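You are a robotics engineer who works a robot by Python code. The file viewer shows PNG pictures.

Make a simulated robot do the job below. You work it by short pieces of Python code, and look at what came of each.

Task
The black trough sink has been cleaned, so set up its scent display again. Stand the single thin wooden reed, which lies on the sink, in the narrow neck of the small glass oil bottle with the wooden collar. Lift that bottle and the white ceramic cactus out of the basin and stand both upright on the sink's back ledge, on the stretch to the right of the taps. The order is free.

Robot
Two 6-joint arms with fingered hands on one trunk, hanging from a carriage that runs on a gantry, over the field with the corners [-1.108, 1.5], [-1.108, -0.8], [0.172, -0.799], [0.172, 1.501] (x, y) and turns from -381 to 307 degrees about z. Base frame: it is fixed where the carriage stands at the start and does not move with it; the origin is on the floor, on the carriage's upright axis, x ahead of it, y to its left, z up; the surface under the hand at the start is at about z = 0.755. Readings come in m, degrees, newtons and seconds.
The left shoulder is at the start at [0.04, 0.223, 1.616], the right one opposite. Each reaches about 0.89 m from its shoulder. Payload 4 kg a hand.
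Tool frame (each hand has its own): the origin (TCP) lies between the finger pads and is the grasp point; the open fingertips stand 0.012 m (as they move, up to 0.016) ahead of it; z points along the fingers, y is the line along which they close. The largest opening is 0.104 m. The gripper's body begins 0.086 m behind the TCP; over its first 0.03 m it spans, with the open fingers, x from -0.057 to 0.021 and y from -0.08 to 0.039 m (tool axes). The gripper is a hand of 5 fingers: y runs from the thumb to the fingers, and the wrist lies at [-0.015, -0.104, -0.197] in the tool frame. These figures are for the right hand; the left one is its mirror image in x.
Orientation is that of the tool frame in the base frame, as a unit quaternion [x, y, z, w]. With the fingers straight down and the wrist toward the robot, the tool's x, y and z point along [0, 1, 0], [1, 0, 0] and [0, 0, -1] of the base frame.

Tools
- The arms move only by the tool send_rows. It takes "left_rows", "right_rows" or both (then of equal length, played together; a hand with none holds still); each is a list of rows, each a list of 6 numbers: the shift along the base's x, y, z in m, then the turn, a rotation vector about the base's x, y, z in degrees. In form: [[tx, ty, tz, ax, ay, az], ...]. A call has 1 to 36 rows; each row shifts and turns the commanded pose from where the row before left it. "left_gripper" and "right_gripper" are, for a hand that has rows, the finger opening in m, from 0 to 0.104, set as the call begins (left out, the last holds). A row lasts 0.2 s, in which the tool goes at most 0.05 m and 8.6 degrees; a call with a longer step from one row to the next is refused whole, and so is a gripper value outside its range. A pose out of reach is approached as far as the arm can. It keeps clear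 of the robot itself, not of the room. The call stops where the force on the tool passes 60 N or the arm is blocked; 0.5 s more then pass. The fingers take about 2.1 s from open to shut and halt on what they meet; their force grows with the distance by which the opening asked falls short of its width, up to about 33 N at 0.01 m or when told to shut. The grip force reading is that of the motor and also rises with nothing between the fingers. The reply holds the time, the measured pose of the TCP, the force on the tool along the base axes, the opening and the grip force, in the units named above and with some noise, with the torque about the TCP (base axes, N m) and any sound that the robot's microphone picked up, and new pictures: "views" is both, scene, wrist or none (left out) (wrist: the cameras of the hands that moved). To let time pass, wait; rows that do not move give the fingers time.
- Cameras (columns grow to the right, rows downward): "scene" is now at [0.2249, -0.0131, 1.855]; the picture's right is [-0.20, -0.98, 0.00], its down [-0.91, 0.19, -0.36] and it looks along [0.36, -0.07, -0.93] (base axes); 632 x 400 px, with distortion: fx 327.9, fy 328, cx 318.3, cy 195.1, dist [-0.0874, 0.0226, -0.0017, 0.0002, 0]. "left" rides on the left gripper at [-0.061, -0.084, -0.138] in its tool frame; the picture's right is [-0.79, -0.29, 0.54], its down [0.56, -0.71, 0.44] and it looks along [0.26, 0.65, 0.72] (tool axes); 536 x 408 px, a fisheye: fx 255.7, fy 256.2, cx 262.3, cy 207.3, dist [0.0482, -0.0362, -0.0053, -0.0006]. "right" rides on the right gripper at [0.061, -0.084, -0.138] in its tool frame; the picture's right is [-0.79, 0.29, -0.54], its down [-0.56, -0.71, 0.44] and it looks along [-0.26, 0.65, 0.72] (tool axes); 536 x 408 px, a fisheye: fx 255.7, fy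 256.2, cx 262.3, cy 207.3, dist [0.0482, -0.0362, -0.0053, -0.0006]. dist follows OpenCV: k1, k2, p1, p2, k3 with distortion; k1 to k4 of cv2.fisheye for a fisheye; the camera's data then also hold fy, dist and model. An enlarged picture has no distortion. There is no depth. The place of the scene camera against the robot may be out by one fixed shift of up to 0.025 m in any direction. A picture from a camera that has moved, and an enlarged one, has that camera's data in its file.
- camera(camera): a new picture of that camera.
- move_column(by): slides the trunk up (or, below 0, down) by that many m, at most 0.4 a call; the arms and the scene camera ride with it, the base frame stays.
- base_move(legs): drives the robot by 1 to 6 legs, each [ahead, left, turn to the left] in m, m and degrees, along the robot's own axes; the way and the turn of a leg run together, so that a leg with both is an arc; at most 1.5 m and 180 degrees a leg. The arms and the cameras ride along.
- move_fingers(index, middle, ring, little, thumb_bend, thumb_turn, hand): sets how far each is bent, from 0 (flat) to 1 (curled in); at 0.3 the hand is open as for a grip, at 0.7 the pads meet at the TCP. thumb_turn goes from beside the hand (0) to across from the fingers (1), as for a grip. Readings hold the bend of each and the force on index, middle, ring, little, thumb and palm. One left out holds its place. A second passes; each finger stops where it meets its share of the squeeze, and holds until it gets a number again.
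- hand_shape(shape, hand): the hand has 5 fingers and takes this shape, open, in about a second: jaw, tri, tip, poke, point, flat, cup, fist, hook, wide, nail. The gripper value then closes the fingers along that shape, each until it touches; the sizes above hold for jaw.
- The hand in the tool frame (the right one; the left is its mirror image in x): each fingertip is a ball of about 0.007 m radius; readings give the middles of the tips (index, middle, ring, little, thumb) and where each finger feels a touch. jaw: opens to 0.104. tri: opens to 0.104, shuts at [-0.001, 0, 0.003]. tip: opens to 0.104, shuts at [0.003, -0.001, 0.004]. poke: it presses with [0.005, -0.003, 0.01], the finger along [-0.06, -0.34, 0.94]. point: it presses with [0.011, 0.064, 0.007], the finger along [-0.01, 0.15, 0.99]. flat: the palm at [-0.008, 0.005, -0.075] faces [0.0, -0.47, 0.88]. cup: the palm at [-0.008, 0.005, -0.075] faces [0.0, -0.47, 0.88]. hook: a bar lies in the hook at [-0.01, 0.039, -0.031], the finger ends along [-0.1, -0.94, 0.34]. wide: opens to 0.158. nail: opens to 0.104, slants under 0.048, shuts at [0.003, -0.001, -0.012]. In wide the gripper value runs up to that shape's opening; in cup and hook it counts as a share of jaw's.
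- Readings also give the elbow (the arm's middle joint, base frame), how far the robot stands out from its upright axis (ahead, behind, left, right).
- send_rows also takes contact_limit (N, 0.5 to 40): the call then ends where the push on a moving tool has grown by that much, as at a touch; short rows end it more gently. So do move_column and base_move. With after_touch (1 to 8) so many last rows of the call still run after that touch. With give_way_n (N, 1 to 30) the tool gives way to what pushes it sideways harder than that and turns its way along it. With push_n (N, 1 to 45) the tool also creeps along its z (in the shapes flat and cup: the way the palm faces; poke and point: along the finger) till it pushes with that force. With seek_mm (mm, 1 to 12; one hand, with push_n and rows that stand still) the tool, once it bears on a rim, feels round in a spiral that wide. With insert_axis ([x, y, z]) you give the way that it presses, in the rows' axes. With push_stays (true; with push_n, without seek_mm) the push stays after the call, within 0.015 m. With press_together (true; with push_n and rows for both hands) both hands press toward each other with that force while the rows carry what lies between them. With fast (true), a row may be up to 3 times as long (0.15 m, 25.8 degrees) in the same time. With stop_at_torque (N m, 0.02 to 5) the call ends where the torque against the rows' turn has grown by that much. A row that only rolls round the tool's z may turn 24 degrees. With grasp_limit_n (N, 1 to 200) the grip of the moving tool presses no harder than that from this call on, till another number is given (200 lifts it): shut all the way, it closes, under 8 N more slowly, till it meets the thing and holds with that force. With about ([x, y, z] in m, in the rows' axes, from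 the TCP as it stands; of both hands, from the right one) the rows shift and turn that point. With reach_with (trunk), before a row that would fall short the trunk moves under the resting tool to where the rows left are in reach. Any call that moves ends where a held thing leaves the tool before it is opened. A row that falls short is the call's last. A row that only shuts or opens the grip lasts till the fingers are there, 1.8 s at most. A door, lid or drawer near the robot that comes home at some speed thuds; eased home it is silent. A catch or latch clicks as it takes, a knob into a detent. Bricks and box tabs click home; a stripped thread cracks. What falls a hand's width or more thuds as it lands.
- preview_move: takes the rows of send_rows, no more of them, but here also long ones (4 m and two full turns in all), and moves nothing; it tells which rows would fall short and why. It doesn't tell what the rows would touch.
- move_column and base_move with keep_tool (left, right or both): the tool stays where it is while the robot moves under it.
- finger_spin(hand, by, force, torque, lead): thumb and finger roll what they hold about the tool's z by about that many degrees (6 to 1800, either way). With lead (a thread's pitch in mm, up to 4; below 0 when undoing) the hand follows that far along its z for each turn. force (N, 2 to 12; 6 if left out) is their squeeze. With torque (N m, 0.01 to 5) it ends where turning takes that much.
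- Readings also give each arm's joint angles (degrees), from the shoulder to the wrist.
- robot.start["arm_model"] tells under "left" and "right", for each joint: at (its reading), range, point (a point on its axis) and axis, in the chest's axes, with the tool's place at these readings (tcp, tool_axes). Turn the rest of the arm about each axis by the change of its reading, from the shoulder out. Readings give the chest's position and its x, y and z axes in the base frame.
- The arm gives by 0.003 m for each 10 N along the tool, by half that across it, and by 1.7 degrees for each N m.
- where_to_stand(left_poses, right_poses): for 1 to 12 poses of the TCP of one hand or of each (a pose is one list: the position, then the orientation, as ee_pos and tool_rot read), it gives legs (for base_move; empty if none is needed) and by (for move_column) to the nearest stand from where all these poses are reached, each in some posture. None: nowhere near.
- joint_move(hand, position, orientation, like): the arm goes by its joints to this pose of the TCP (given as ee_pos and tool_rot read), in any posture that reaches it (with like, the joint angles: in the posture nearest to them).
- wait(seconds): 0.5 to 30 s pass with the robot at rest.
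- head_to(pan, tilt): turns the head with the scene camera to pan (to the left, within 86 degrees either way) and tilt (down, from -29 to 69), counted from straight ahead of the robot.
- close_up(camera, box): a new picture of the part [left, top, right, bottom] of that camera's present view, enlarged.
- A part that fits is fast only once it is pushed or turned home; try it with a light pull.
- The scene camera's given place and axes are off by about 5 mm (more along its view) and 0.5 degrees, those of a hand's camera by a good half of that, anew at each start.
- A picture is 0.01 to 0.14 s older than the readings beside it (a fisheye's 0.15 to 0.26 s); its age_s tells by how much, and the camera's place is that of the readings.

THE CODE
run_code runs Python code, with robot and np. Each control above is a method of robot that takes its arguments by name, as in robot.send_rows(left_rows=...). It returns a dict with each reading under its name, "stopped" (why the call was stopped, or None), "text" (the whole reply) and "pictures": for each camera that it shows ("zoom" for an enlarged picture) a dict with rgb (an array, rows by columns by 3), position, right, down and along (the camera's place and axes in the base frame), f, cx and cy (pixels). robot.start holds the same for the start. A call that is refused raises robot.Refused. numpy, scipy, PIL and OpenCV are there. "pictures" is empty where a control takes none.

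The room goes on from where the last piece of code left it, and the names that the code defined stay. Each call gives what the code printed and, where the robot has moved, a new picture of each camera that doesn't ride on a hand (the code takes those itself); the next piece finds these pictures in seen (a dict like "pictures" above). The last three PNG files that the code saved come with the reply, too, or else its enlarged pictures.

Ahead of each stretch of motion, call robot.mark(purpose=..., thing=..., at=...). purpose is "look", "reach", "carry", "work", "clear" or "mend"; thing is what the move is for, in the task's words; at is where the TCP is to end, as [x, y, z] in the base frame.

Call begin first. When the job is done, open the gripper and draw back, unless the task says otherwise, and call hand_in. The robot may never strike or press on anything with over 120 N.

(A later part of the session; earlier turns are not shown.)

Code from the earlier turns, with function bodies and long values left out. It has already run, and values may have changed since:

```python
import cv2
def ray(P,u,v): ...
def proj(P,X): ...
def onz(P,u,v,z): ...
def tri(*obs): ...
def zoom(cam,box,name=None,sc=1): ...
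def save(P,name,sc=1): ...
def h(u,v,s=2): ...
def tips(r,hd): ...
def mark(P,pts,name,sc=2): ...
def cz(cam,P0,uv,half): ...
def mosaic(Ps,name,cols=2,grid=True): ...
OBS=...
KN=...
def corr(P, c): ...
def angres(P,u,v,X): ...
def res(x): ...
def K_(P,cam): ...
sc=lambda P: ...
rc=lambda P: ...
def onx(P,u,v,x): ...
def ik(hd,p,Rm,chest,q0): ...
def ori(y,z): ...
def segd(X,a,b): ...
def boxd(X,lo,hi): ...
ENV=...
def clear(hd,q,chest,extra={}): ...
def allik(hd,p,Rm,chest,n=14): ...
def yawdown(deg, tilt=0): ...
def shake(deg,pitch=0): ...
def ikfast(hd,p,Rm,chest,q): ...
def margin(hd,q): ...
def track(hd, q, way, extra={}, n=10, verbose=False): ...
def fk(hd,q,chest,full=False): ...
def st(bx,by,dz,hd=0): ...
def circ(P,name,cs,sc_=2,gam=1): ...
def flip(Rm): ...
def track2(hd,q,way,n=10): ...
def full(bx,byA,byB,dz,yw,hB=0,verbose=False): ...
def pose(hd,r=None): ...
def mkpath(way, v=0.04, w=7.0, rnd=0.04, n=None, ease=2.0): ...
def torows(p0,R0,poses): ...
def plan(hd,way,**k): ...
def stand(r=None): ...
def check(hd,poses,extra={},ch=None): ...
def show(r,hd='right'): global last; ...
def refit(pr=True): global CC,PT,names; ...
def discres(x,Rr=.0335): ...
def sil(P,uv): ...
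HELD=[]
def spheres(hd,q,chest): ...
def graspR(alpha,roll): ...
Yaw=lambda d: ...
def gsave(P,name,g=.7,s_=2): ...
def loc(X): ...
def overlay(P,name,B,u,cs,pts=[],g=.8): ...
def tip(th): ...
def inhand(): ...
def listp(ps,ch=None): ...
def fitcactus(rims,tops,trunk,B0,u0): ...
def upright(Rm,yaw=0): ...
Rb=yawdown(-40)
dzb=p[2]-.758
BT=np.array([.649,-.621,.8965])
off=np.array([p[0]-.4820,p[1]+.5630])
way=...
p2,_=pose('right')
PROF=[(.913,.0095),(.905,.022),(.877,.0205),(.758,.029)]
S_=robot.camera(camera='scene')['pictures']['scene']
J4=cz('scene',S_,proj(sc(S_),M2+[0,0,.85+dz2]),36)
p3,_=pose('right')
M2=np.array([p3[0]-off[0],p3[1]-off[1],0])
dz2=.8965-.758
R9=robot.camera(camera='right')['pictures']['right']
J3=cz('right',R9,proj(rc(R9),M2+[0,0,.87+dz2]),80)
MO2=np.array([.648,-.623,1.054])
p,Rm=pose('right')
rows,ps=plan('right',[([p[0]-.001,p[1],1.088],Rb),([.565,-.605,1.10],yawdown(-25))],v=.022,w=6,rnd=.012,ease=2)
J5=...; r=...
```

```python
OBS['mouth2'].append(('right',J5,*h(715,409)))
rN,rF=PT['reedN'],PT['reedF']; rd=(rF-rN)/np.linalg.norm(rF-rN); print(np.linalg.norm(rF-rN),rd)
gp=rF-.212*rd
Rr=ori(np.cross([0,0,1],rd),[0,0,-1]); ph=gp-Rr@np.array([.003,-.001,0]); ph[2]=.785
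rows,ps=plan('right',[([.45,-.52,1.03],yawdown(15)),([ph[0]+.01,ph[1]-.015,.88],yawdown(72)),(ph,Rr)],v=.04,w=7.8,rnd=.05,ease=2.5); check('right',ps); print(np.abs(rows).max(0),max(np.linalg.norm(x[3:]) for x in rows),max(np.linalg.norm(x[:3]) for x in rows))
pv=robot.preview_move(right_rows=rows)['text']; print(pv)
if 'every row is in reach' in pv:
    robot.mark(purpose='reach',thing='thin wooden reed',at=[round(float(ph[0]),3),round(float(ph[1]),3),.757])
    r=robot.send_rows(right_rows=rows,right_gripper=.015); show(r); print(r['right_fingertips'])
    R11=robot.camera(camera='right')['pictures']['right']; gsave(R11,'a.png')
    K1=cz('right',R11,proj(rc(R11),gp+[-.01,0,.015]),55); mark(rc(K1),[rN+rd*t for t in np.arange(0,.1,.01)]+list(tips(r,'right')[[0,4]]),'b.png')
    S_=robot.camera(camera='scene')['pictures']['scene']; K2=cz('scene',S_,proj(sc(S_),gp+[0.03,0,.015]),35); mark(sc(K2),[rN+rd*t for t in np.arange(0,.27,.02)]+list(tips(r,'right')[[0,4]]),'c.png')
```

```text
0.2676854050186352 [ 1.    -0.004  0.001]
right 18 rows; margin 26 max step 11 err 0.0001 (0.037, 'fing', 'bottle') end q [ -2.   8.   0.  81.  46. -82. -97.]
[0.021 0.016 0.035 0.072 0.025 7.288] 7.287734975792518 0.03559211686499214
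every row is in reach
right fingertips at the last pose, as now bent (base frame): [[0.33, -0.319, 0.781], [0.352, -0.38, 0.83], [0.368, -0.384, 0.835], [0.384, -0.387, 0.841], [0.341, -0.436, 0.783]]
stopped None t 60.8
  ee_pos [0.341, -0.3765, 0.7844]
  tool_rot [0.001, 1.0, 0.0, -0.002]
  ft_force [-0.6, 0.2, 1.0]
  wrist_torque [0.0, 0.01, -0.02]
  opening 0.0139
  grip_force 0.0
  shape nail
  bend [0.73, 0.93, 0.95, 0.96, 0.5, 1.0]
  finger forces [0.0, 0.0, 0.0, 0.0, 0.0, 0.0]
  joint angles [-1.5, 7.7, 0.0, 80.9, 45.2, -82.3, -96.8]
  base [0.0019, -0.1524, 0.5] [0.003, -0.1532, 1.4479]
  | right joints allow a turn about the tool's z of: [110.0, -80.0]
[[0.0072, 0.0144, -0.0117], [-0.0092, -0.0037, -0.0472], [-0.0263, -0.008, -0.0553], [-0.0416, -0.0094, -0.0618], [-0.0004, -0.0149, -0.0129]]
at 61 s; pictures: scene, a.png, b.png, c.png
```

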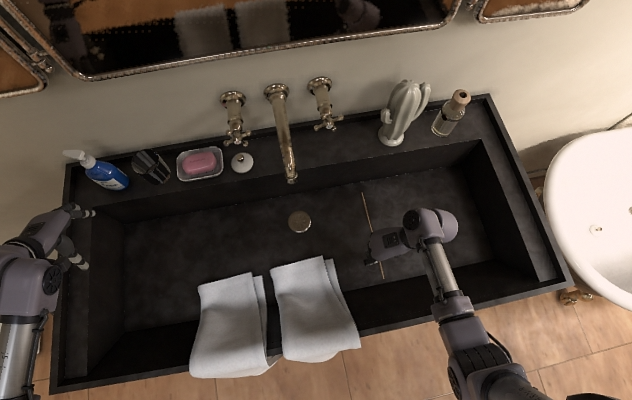

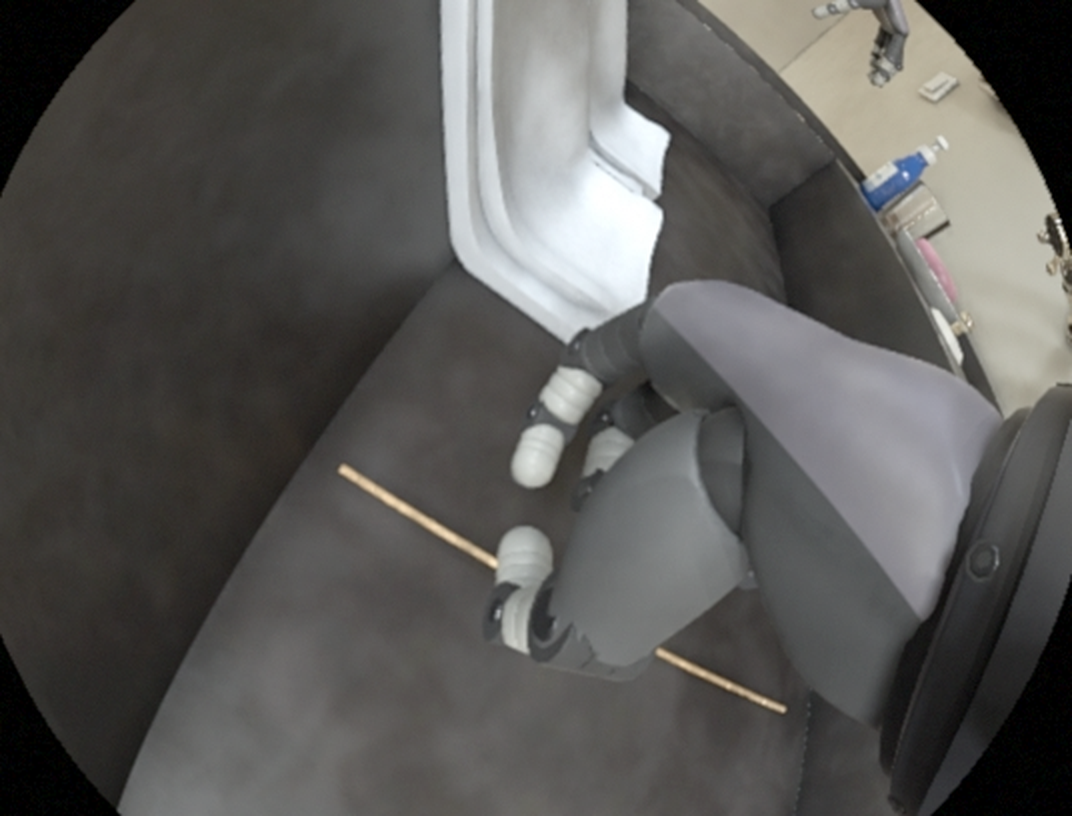

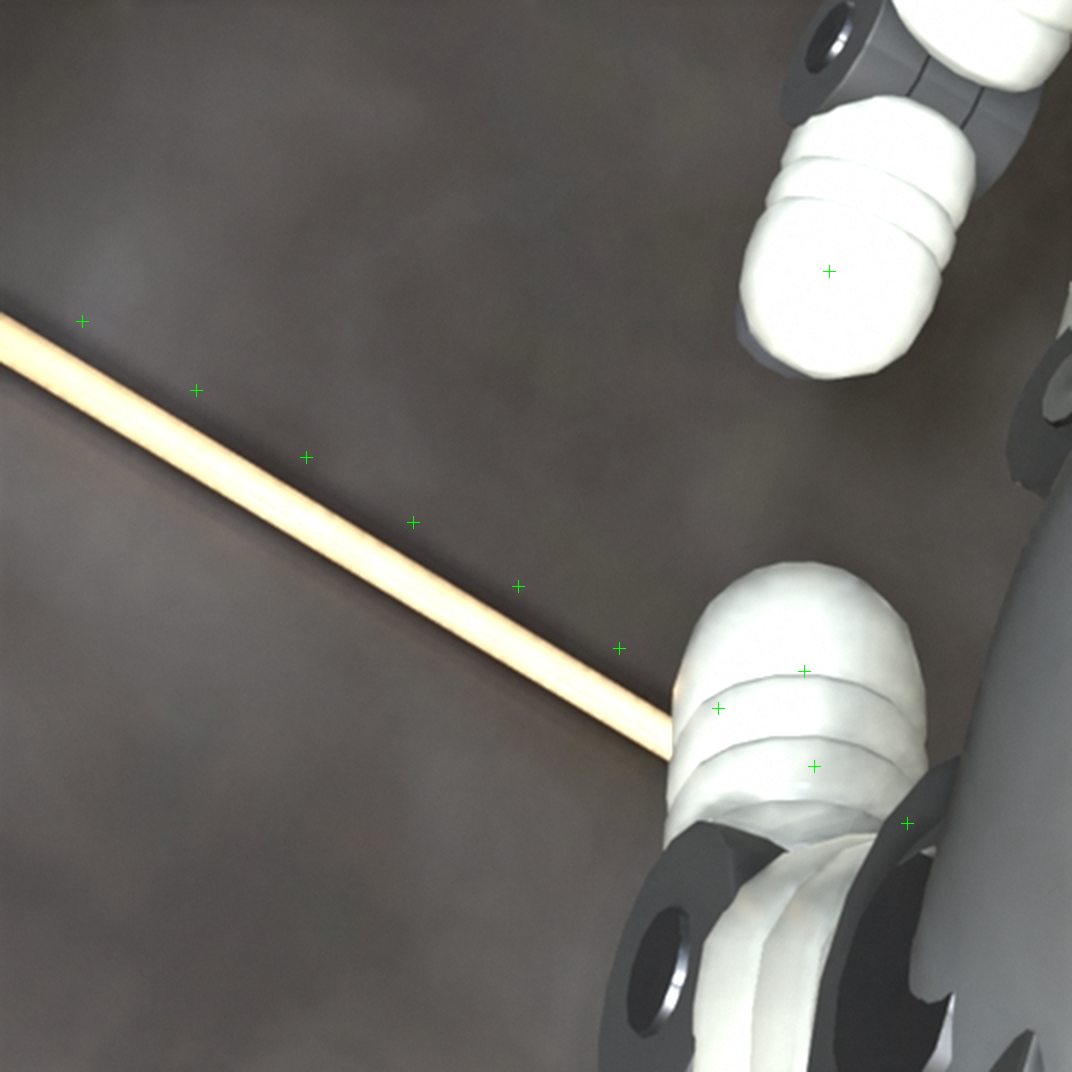

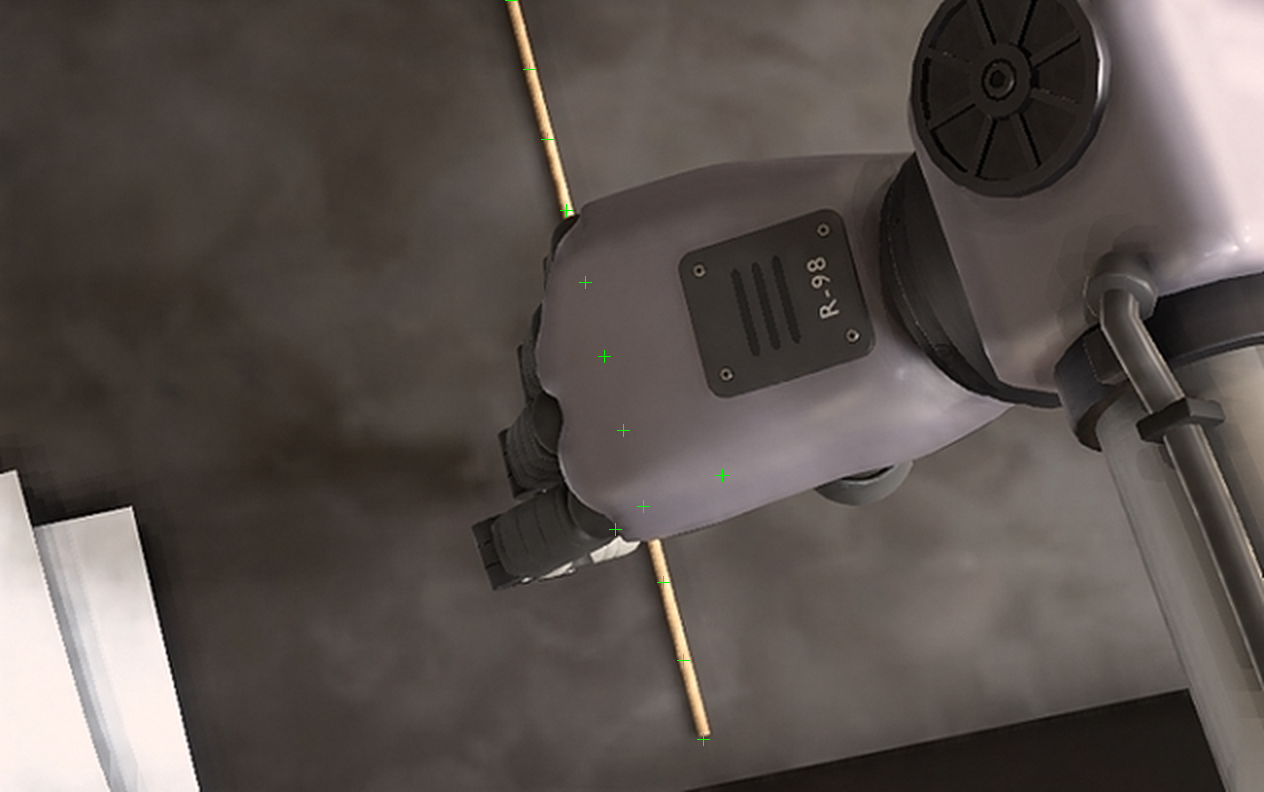

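```python
K3=cz('right',R11,(172,235),18);K4=cz('right',R11,(392,354),18);K5=cz('right',R11,(265,254),32);K6=cz('scene',S_,proj(sc(S_),rF),10)
mosaic([K3,K4,K5,K6],'a.png')
print(proj(rc(K5),tips(r,'right')[0]),proj(rc(K5),tips(r,'right')[4]))
```

```text
a.png cell 632 536
[273.711  85.755] [252.162 432.614]
at 61 s; pictures: a.png
```

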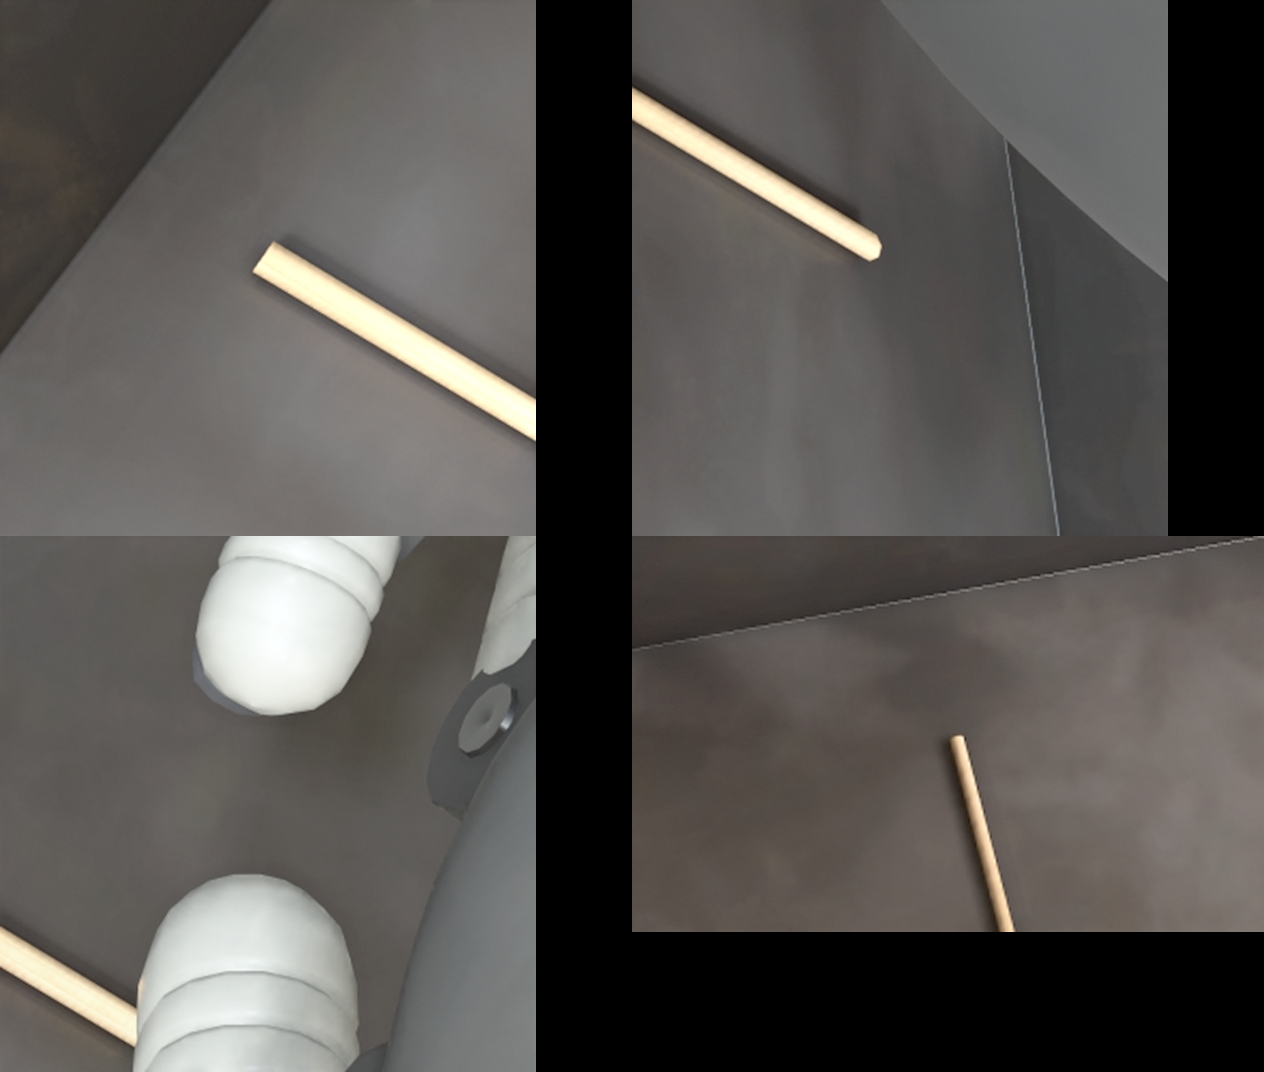

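```python
OBS['reedN']+=[('right',K3,263,257),('scene',K2,*h(704,735))]
OBS['reedF']+=[('right',K4,875-632,248),('scene',K6,958-632,738-536)]
tt=tips(r,'right')
KN+=[('right',K5,281,92,tt[0]),('right',K5,246,449,tt[4])]*3
J6=cz('scene',S_,proj(sc(S_),MO2),12); save(J6,'a.png',2)
refit()
p,Rm=pose('right')
for z in (.757,.760):
    a=onz(rc(K3),263,257,z);b=onz(rc(K4),875-632,248,z); print(z,a.round(4).tolist(),b.round(4).tolist(),np.linalg.norm(a-b).round(4),'y at pinch',(a[1]+(b[1]-a[1])*.2).round(4))
print('tips',tt[0].round(4).tolist(),tt[4].round(4).tolist(), 'dia',37/K3['f']*.175)
```

```text
cost 21.104206973641116
scene [ 10.723   9.763 -15.374] [-0.035  0.259  0.103]
right [ 0.591 -2.677  2.742] [-0.316  0.005 -0.185]
left [ 0.512 -0.04  -1.787] [-0.093  0.106 -0.099]
mouth [0.4821, -0.564, 0.9119] [0.0, 0.4, 0.3]
reedF [0.5516, -0.3803, 0.7574] [0.2, 1.1, 0.2, 0.1, 0.6]
reedN [0.2841, -0.3795, 0.7569] [0.6, 0.2, 0.4, 0.0, 0.7]
C [0.6125, -0.2806, 1.0603] [0.1, 0.0]
tapR [0.6232, -0.3087, 1.073] [0.6, 0.1]
tapL [0.6231, -0.2527, 1.0473] [0.3, 0.1]
tapT [0.6232, -0.2675, 1.0886] [0.1, 0.0]
drain [0.4963, -0.1758, 0.7574] [0.7, 0.2, 0.3, 1.2]
outBL [0.7341, 0.4354, 0.9161] [0.3, 0.0]
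inBL [0.7196, 0.4167, 0.9173] [0.2, 0.0]
ledgeBL [0.7193, 0.4163, 0.8946] [0.2, 0.0]
basinTopBL [0.5995, 0.3645, 0.8945] [0.2, 0.0]
basinBotBL [0.5894, 0.3538, 0.7553] [0.4, 0.1]
basinBotBR [0.5849, -0.7209, 0.7553] [0.2, 0.1]
soap [0.6575, 0.0588, 0.9358] [0.3, 0.1, 0.1]
cactop [0.5026, 0.0262, 0.9741] [0.0, 0.0]
bigarm [0.4772, -0.0066, 0.9538] [1.8, 0.1]
smallarm [0.5252, 0.0707, 0.9017] [0.3, 0.0]
mouth2 [0.6461, -0.6229, 1.0532] [0.1, 0.3]
0.757 [0.2841, -0.3796, 0.757] [0.5521, -0.3801, 0.757] 0.268 y at pinch -0.3797
0.76 [0.284, -0.3811, 0.76] [0.5472, -0.3815, 0.76] 0.2631 y at pinch -0.3811
tips [0.3339, -0.3621, 0.7961] [0.3414, -0.3914, 0.7973] dia 0.0032383095773943485
at 61 s; pictures: a.png
```

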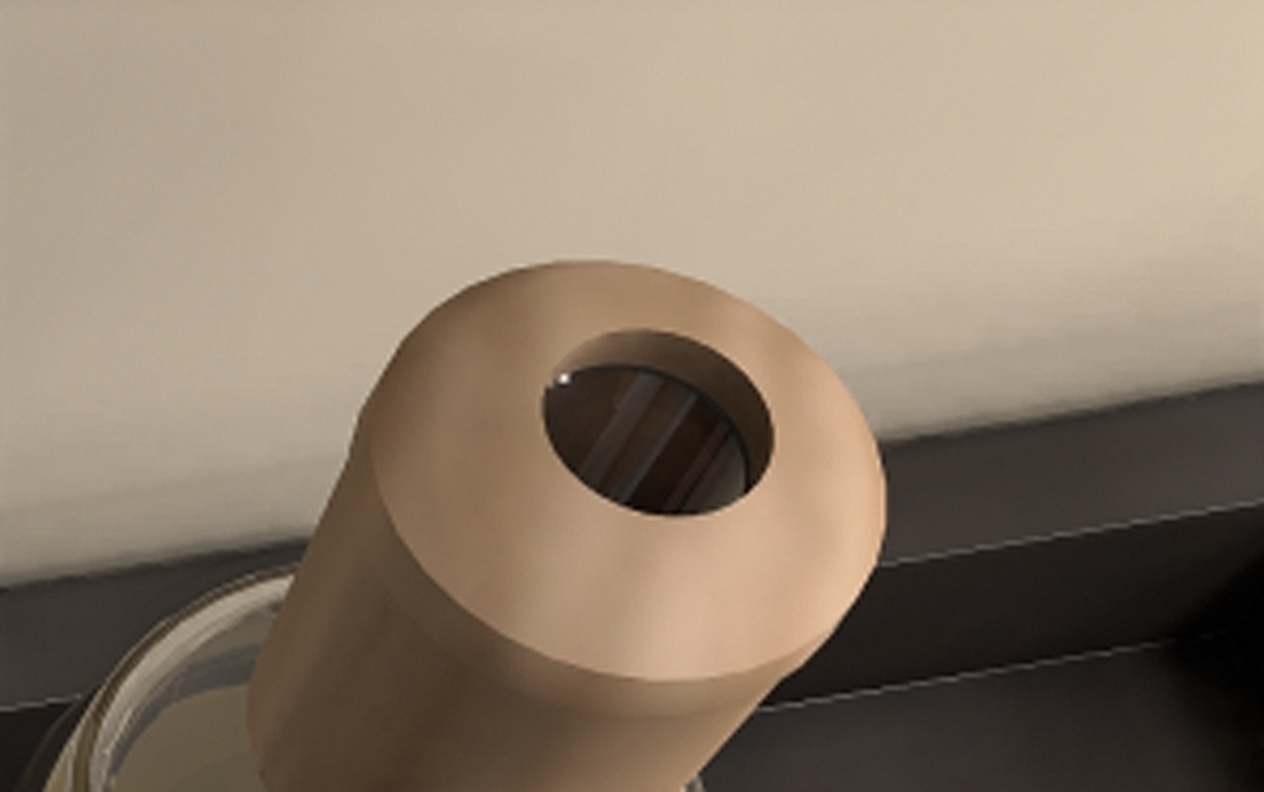

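```python
OBS['mouth2'].append(('scene',J6,*h(658,423)))
rows,ps=plan('right',[(p+[0,-.003,-.016],Rm),(p+[0,-.003,-.029],Rm)],v=.008,rnd=.004,ease=1.6)
r=robot.send_rows(right_rows=rows); show(r); print(tips(r,'right')[[0,4]].round(4).tolist())
r=robot.send_rows(right_rows=[[0]*6]*4,push_n=3); show(r); print(tips(r,'right')[[0,4]].round(4).tolist())
K7=zoom('right',[225,205,310,295]); gsave(K7,'a.png',1)
```

```text
stopped None t 62.4
  ee_pos [0.3413, -0.3782, 0.7549]
  tool_rot [0.001, 1.0, 0.0, -0.002]
  ft_force [-0.3, 0.3, 0.5]
  wrist_torque [-0.02, 0.01, 0.02]
  opening 0.0139
  grip_force 0.1
  shape nail
  bend [0.73, 0.93, 0.95, 0.96, 0.5, 1.0]
  finger forces [0.0, 0.0, 0.1, 0.0, 0.1, 0.0]
  joint angles [1.4, 7.3, 0.0, 71.6, 45.5, -78.0, -101.5]
  base [0.0019, -0.1524, 0.5] [0.003, -0.1532, 1.4479]
  | right joints allow a turn about the tool's z of: [120.0, -80.0]
[[0.3342, -0.3638, 0.7666], [0.3417, -0.3931, 0.7678]]
stopped None t 63.5
  ee_pos [0.3413, -0.3787, 0.7516]
  tool_rot [0.003, 1.0, 0.0, -0.004]
  ft_force [0.5, 0.0, 0.4]
  wrist_torque [0.03, -0.02, 0.03]
  opening 0.0139
  grip_force 0.0
  shape nail
  bend [0.73, 0.93, 0.95, 0.96, 0.5, 1.0]
  finger forces [0.1, 0.0, 0.1, 0.1, 0.0, 0.1]
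  joint angles [1.7, 7.2, 0.0, 70.5, 45.6, -77.5, -102.0]
  base [0.0019, -0.1524, 0.5] [0.003, -0.1533, 1.4479]
  | right joints allow a turn about the tool's z of: [90.0, -80.0]
[[0.3343, -0.3643, 0.7634], [0.3417, -0.3936, 0.7645]]
at 64 s; pictures: scene, a.png
```

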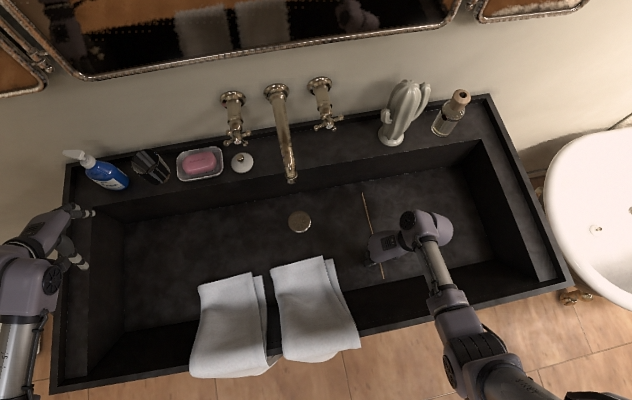

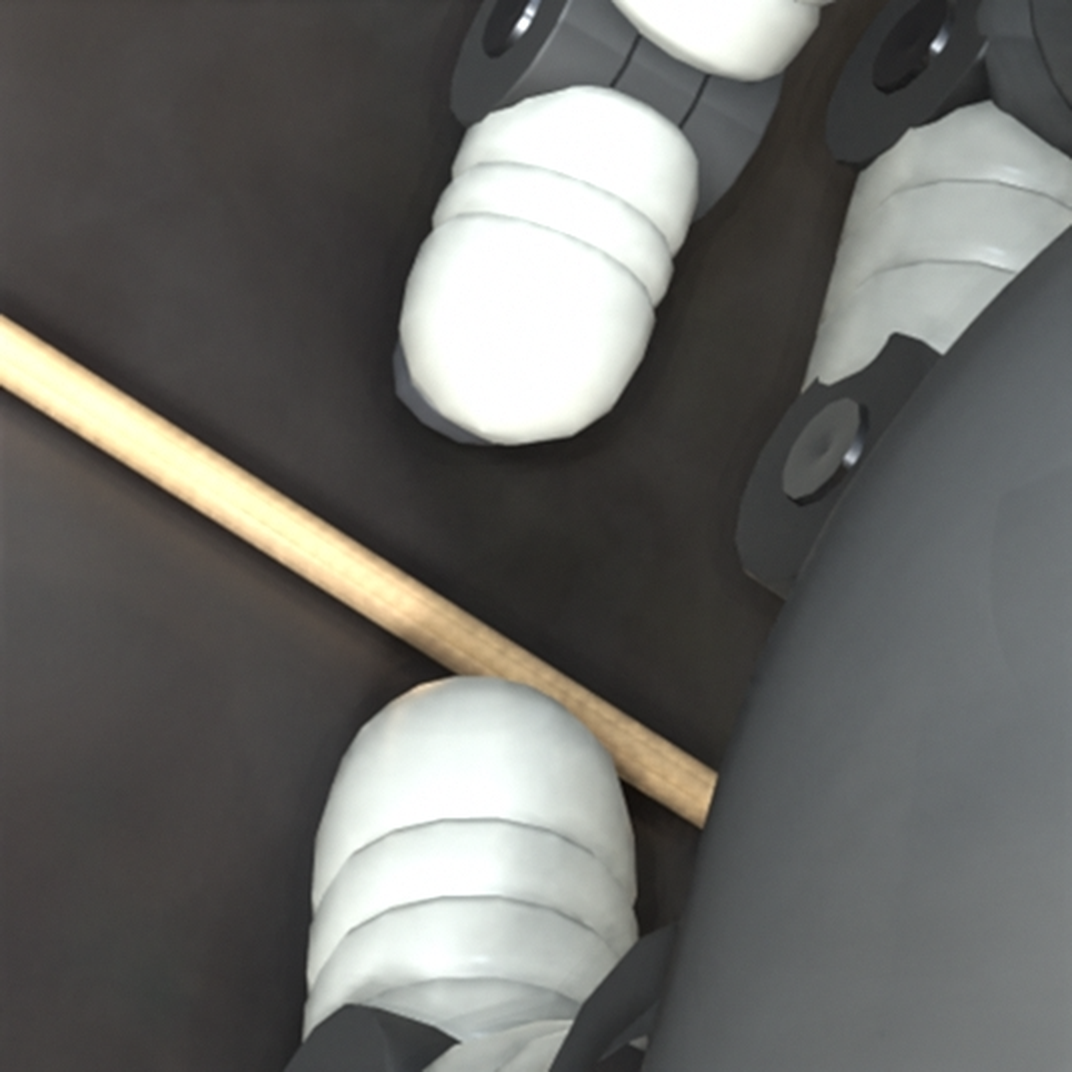

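```python
r=robot.send_rows(right_rows=[[0]*6]*6,push_n=3); show(r); print(tips(r,'right')[[0,4]].round(4).tolist())
if r['right_ft_force'][2]>1.8:
    r=robot.send_rows(right_rows=[[0]*6]*7,push_n=3,right_gripper=0,grasp_limit_n=5); show(r); print(r['right_fingertips'])
K7=zoom('right',[225,205,310,295]); gsave(K7,'a.png',1)
R12=robot.camera(camera='right')['pictures']['right']; gsave(R12,'b.png')
```

```text
stopped None t 64.9
  ee_pos [0.3426, -0.379, 0.7493]
  tool_rot [0.001, 1.0, 0.0, -0.003]
  ft_force [-0.8, 0.7, 3.1]
  wrist_torque [-0.01, 0.0, 0.0]
  opening 0.0153
  grip_force 0.1
  shape nail
  bend [0.73, 0.93, 0.95, 0.96, 0.5, 1.0]
  finger forces [2.3, 0.1, 0.0, 0.1, 1.3, 0.1]
  joint angles [2.0, 7.2, 0.0, 69.9, 45.6, -77.2, -102.4]
  base [0.0019, -0.1524, 0.5] [0.003, -0.1533, 1.4479]
  | right_touch: [[0.0086, 0.0136, -0.0046], -, -, -, [0.0044, -0.0115, -0.0041]]
  | right joints allow a turn about the tool's z of: [90.0, -80.0]
[[0.3355, -0.3646, 0.761], [0.343, -0.3939, 0.7622]]
stopped None t 66.8
  ee_pos [0.3428, -0.379, 0.749]
  tool_rot [0.001, 1.0, 0.0, -0.003]
  ft_force [-0.1, 1.1, 1.8]
  wrist_torque [0.02, 0.03, -0.01]
  opening 0.0
  grip_force 5.0
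  shape nail
  bend [0.76, 0.97, 1.0, 1.0, 0.53, 1.0]
  finger forces [4.9, 0.1, 0.1, 0.0, 4.4, 0.1]
  joint angles [2.0, 7.2, 0.0, 69.8, 45.6, -77.2, -102.4]
  base [0.0019, -0.1524, 0.5] [0.0031, -0.1533, 1.4479]
  | right_touch: [[0.0026, -0.0002, -0.007], -, -, -, [0.0011, -0.0042, -0.0072]]
  | right joints allow a turn about the tool's z of: [90.0, -80.0]
[[0.0056, 0.0026, -0.012], [-0.0107, -0.0031, -0.0534], [-0.0257, -0.0082, -0.0615], [-0.0418, -0.0097, -0.0665], [0.0, -0.0088, -0.0135]]
at 67 s; pictures: scene, a.png, b.png
```

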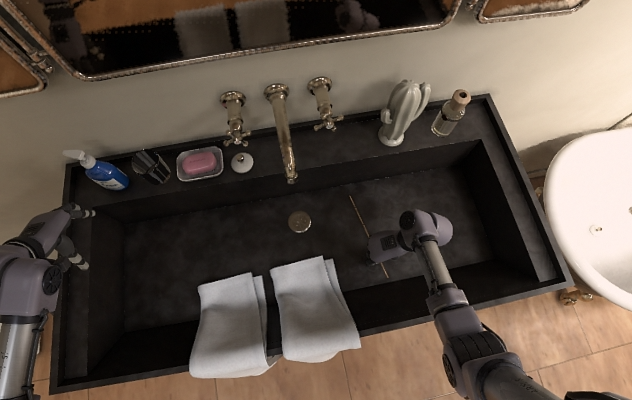

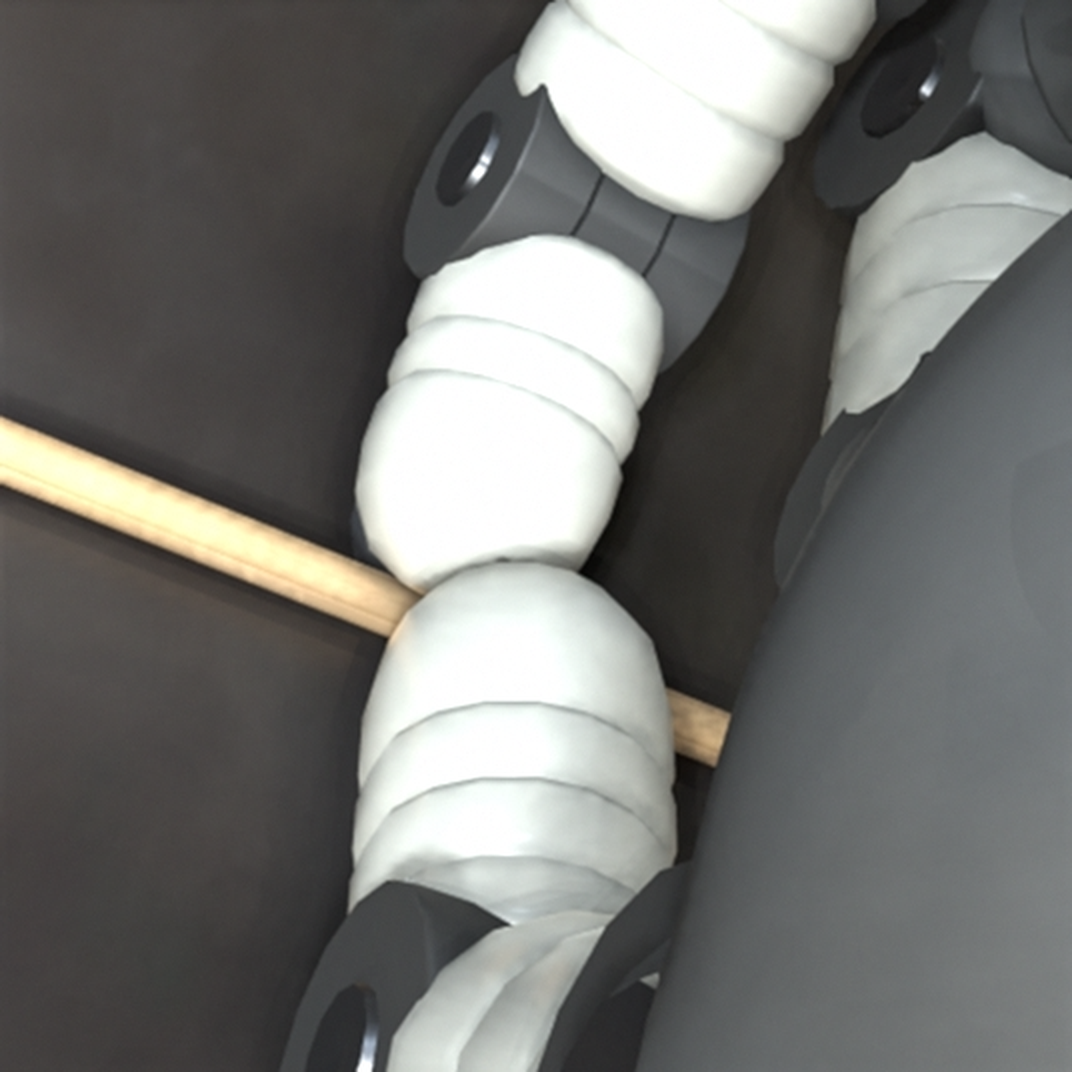

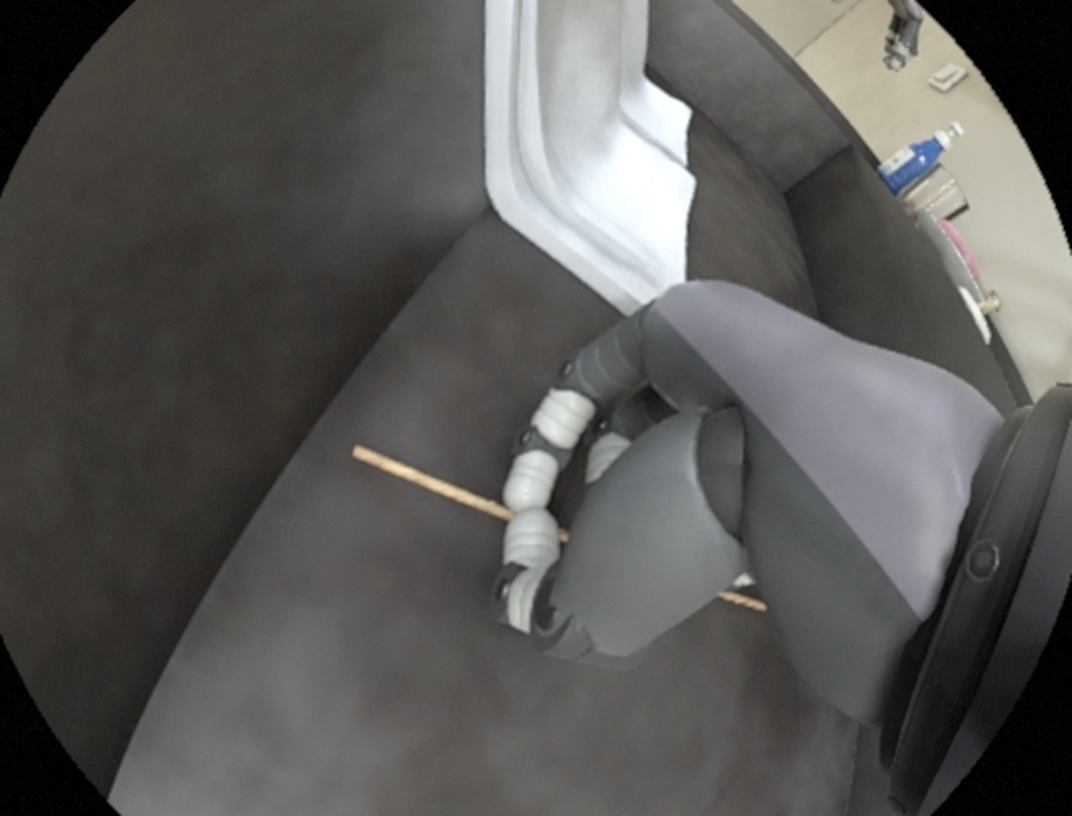

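```python
robot.mark(purpose='carry',thing='thin wooden reed',at=[.63,-.62,1.28])
r=robot.send_rows(right_rows=[[0,0,.005,0,0,0]]+[[0,0,.008,0,0,0]]*4+[[0,0,.006,0,0,0]]); show(r); print(r['right_fingertips'])
R12=robot.camera(camera='right')['pictures']['right']; gsave(R12,'a.png')
S_=robot.camera(camera='scene')['pictures']['scene']; K8=zoom('scene',[325,180,435,290]); gsave(K8,'b.png',1)
```

```text
stopped None t 68.4
  ee_pos [0.3411, -0.379, 0.7906]
  tool_rot [0.001, 1.0, 0.0, -0.003]
  ft_force [-0.3, 0.3, 0.0]
  wrist_torque [-0.01, 0.01, -0.02]
  opening 0.0
  grip_force 5.0
  shape nail
  bend [0.76, 0.99, 1.0, 1.0, 0.53, 1.0]
  finger forces [3.4, 0.1, 0.1, 0.1, 3.3, 0.0]
  joint angles [-1.9, 8.1, 0.0, 82.3, 45.5, -83.0, -96.0]
  base [0.0019, -0.1524, 0.5] [0.003, -0.1533, 1.4479]
  | right_touch: [[0.0019, -0.0008, -0.0072], -, -, -, [0.0007, -0.0043, -0.0066]]
  | right joints allow a turn about the tool's z of: [110.0, -80.0]
[[0.0056, 0.0026, -0.012], [-0.0102, -0.0033, -0.0568], [-0.0267, -0.0055, -0.0637], [-0.0427, -0.008, -0.0691], [0.0, -0.0088, -0.0135]]
at 68 s; pictures: scene, a.png, b.png
```

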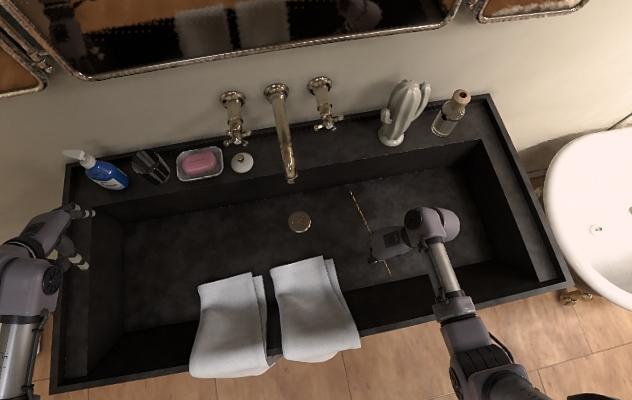

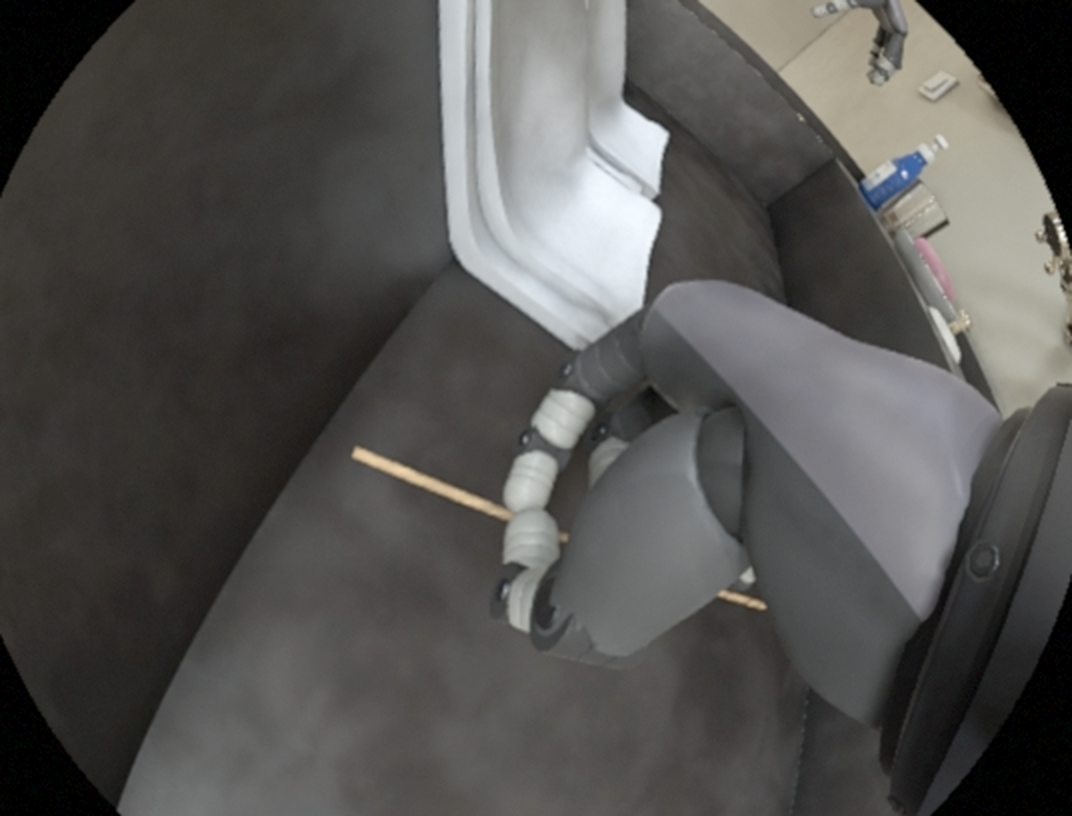

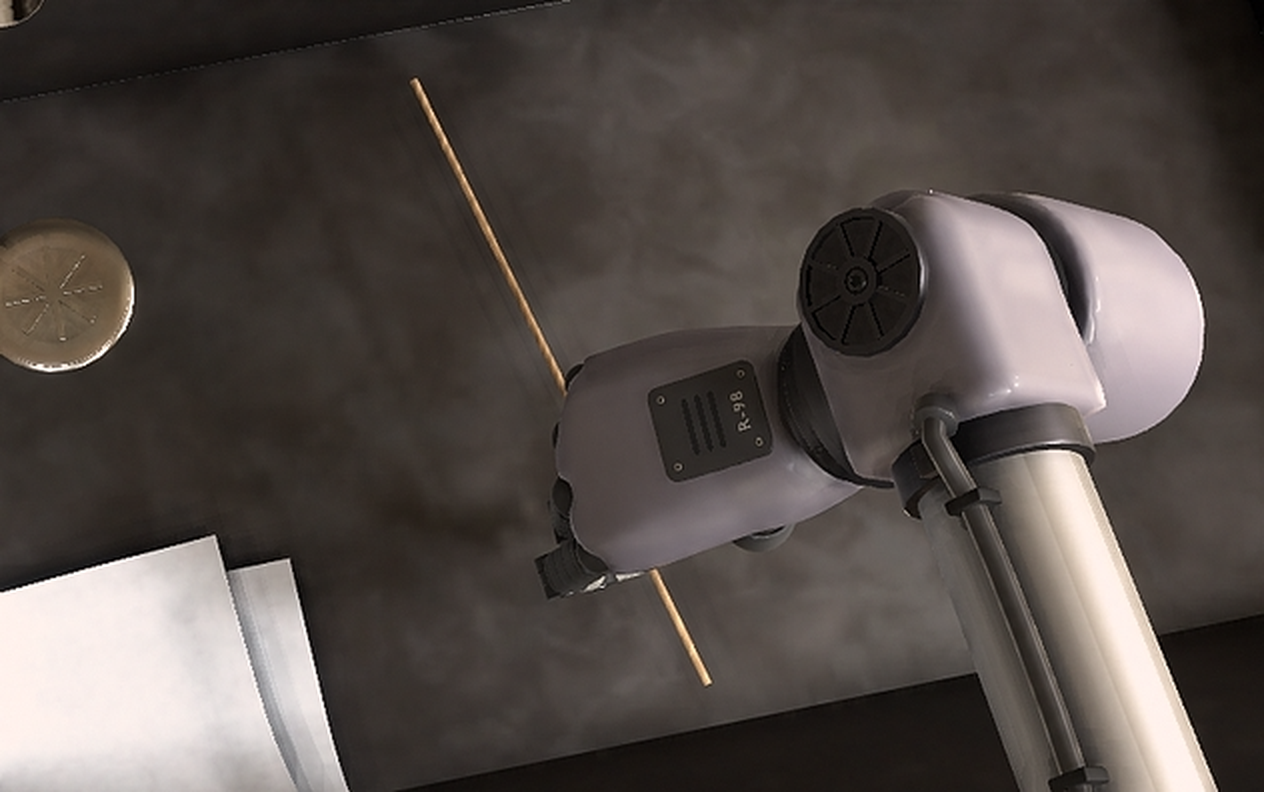

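```python
def endpt(P,dirn,thr=None):
    # end of the bright reed in a close-up: dirn is the picture direction toward the end
    a=P['rgb'].astype(int); m=((a[...,0]-a[...,2])>28)&(a[...,0]>130)
    n,lab,stt,cen=cv2.connectedComponentsWithStats(m.astype(np.uint8)); k=1+np.argmax(stt[1:,4]); ys,xs=np.nonzero(lab==k)
    X=np.c_[xs,ys].astype(float);c=X.mean(0);w,v=np.linalg.eigh(np.cov(X.T));d=v[:,1]*np.sign(v[:,1]@dirn); t=(X-c)@d
    wd=np.sqrt(12*w[0]); return c+d*(t.max()-.15*wd)
L1=cz('right',R12,(380,302),14);L2=cz('right',R12,(180,227),14)
e1=endpt(L1,[1,0]);e2=endpt(L2,[-1,0]);print(e1,e2)
F_,ef=tri((rc(L1),*e1),(sc(K8),*h(414,80)));N_,en=tri((rc(L2),*e2),(sc(K8),*h(708,684)))
p,Rm=pose('right'); RT=dict(F=Rm.T@(F_-p),N=Rm.T@(N_-p)); print(RT,ef,en,np.linalg.norm(F_-N_))
mosaic([L1,L2],'a.png')
refit(); 
```

```text
[293.6  279.22] [251.779 258.765]
{'F': array([-0.207,  0.047,  0.028]), 'N': array([ 0.056, -0.013, -0.008])} [0.0174, 0.0174] [0.0, 0.0] 0.27187256205803484
a.png cell 536 536
cost 21.447979249188116
scene [ 10.139   9.261 -14.689] [-0.063  0.285  0.099]
right [ 0.674 -2.673  2.886] [-0.314 -0.019 -0.188]
left [ 0.72  -0.046 -1.572] [-0.1    0.118 -0.112]
mouth [0.4823, -0.564, 0.9115] [0.0, 0.4, 0.3]
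reedF [0.5516, -0.3802, 0.7572] [0.1, 1.1, 0.3, 0.1, 0.6]
reedN [0.2841, -0.3794, 0.7567] [0.5, 0.1, 0.3, 0.0, 0.9]
C [0.6127, -0.2804, 1.0601] [0.1, 0.0]
tapR [0.6234, -0.3086, 1.0727] [0.5, 0.1]
tapL [0.6233, -0.2525, 1.0471] [0.2, 0.1]
tapT [0.6235, -0.2674, 1.0884] [0.3, 0.1]
drain [0.4963, -0.1757, 0.7573] [0.7, 0.1, 0.3, 1.2]
outBL [0.7342, 0.4352, 0.9156] [0.4, 0.0]
inBL [0.7196, 0.4165, 0.9168] [0.2, 0.0]
ledgeBL [0.7193, 0.4161, 0.8943] [0.2, 0.0]
basinTopBL [0.5995, 0.3643, 0.8943] [0.3, 0.0]
basinBotBL [0.5894, 0.3536, 0.7551] [0.4, 0.1]
basinBotBR [0.5849, -0.7208, 0.7551] [0.2, 0.1]
soap [0.6575, 0.0588, 0.9359] [0.3, 0.1, 0.1]
cactop [0.5026, 0.0262, 0.9742] [0.0, 0.0]
bigarm [0.4772, -0.0066, 0.954] [1.8, 0.1]
smallarm [0.5252, 0.0707, 0.9017] [0.3, 0.0]
mouth2 [0.6461, -0.623, 1.0532] [0.1, 0.2, 0.4]
at 68 s; pictures: a.png
```

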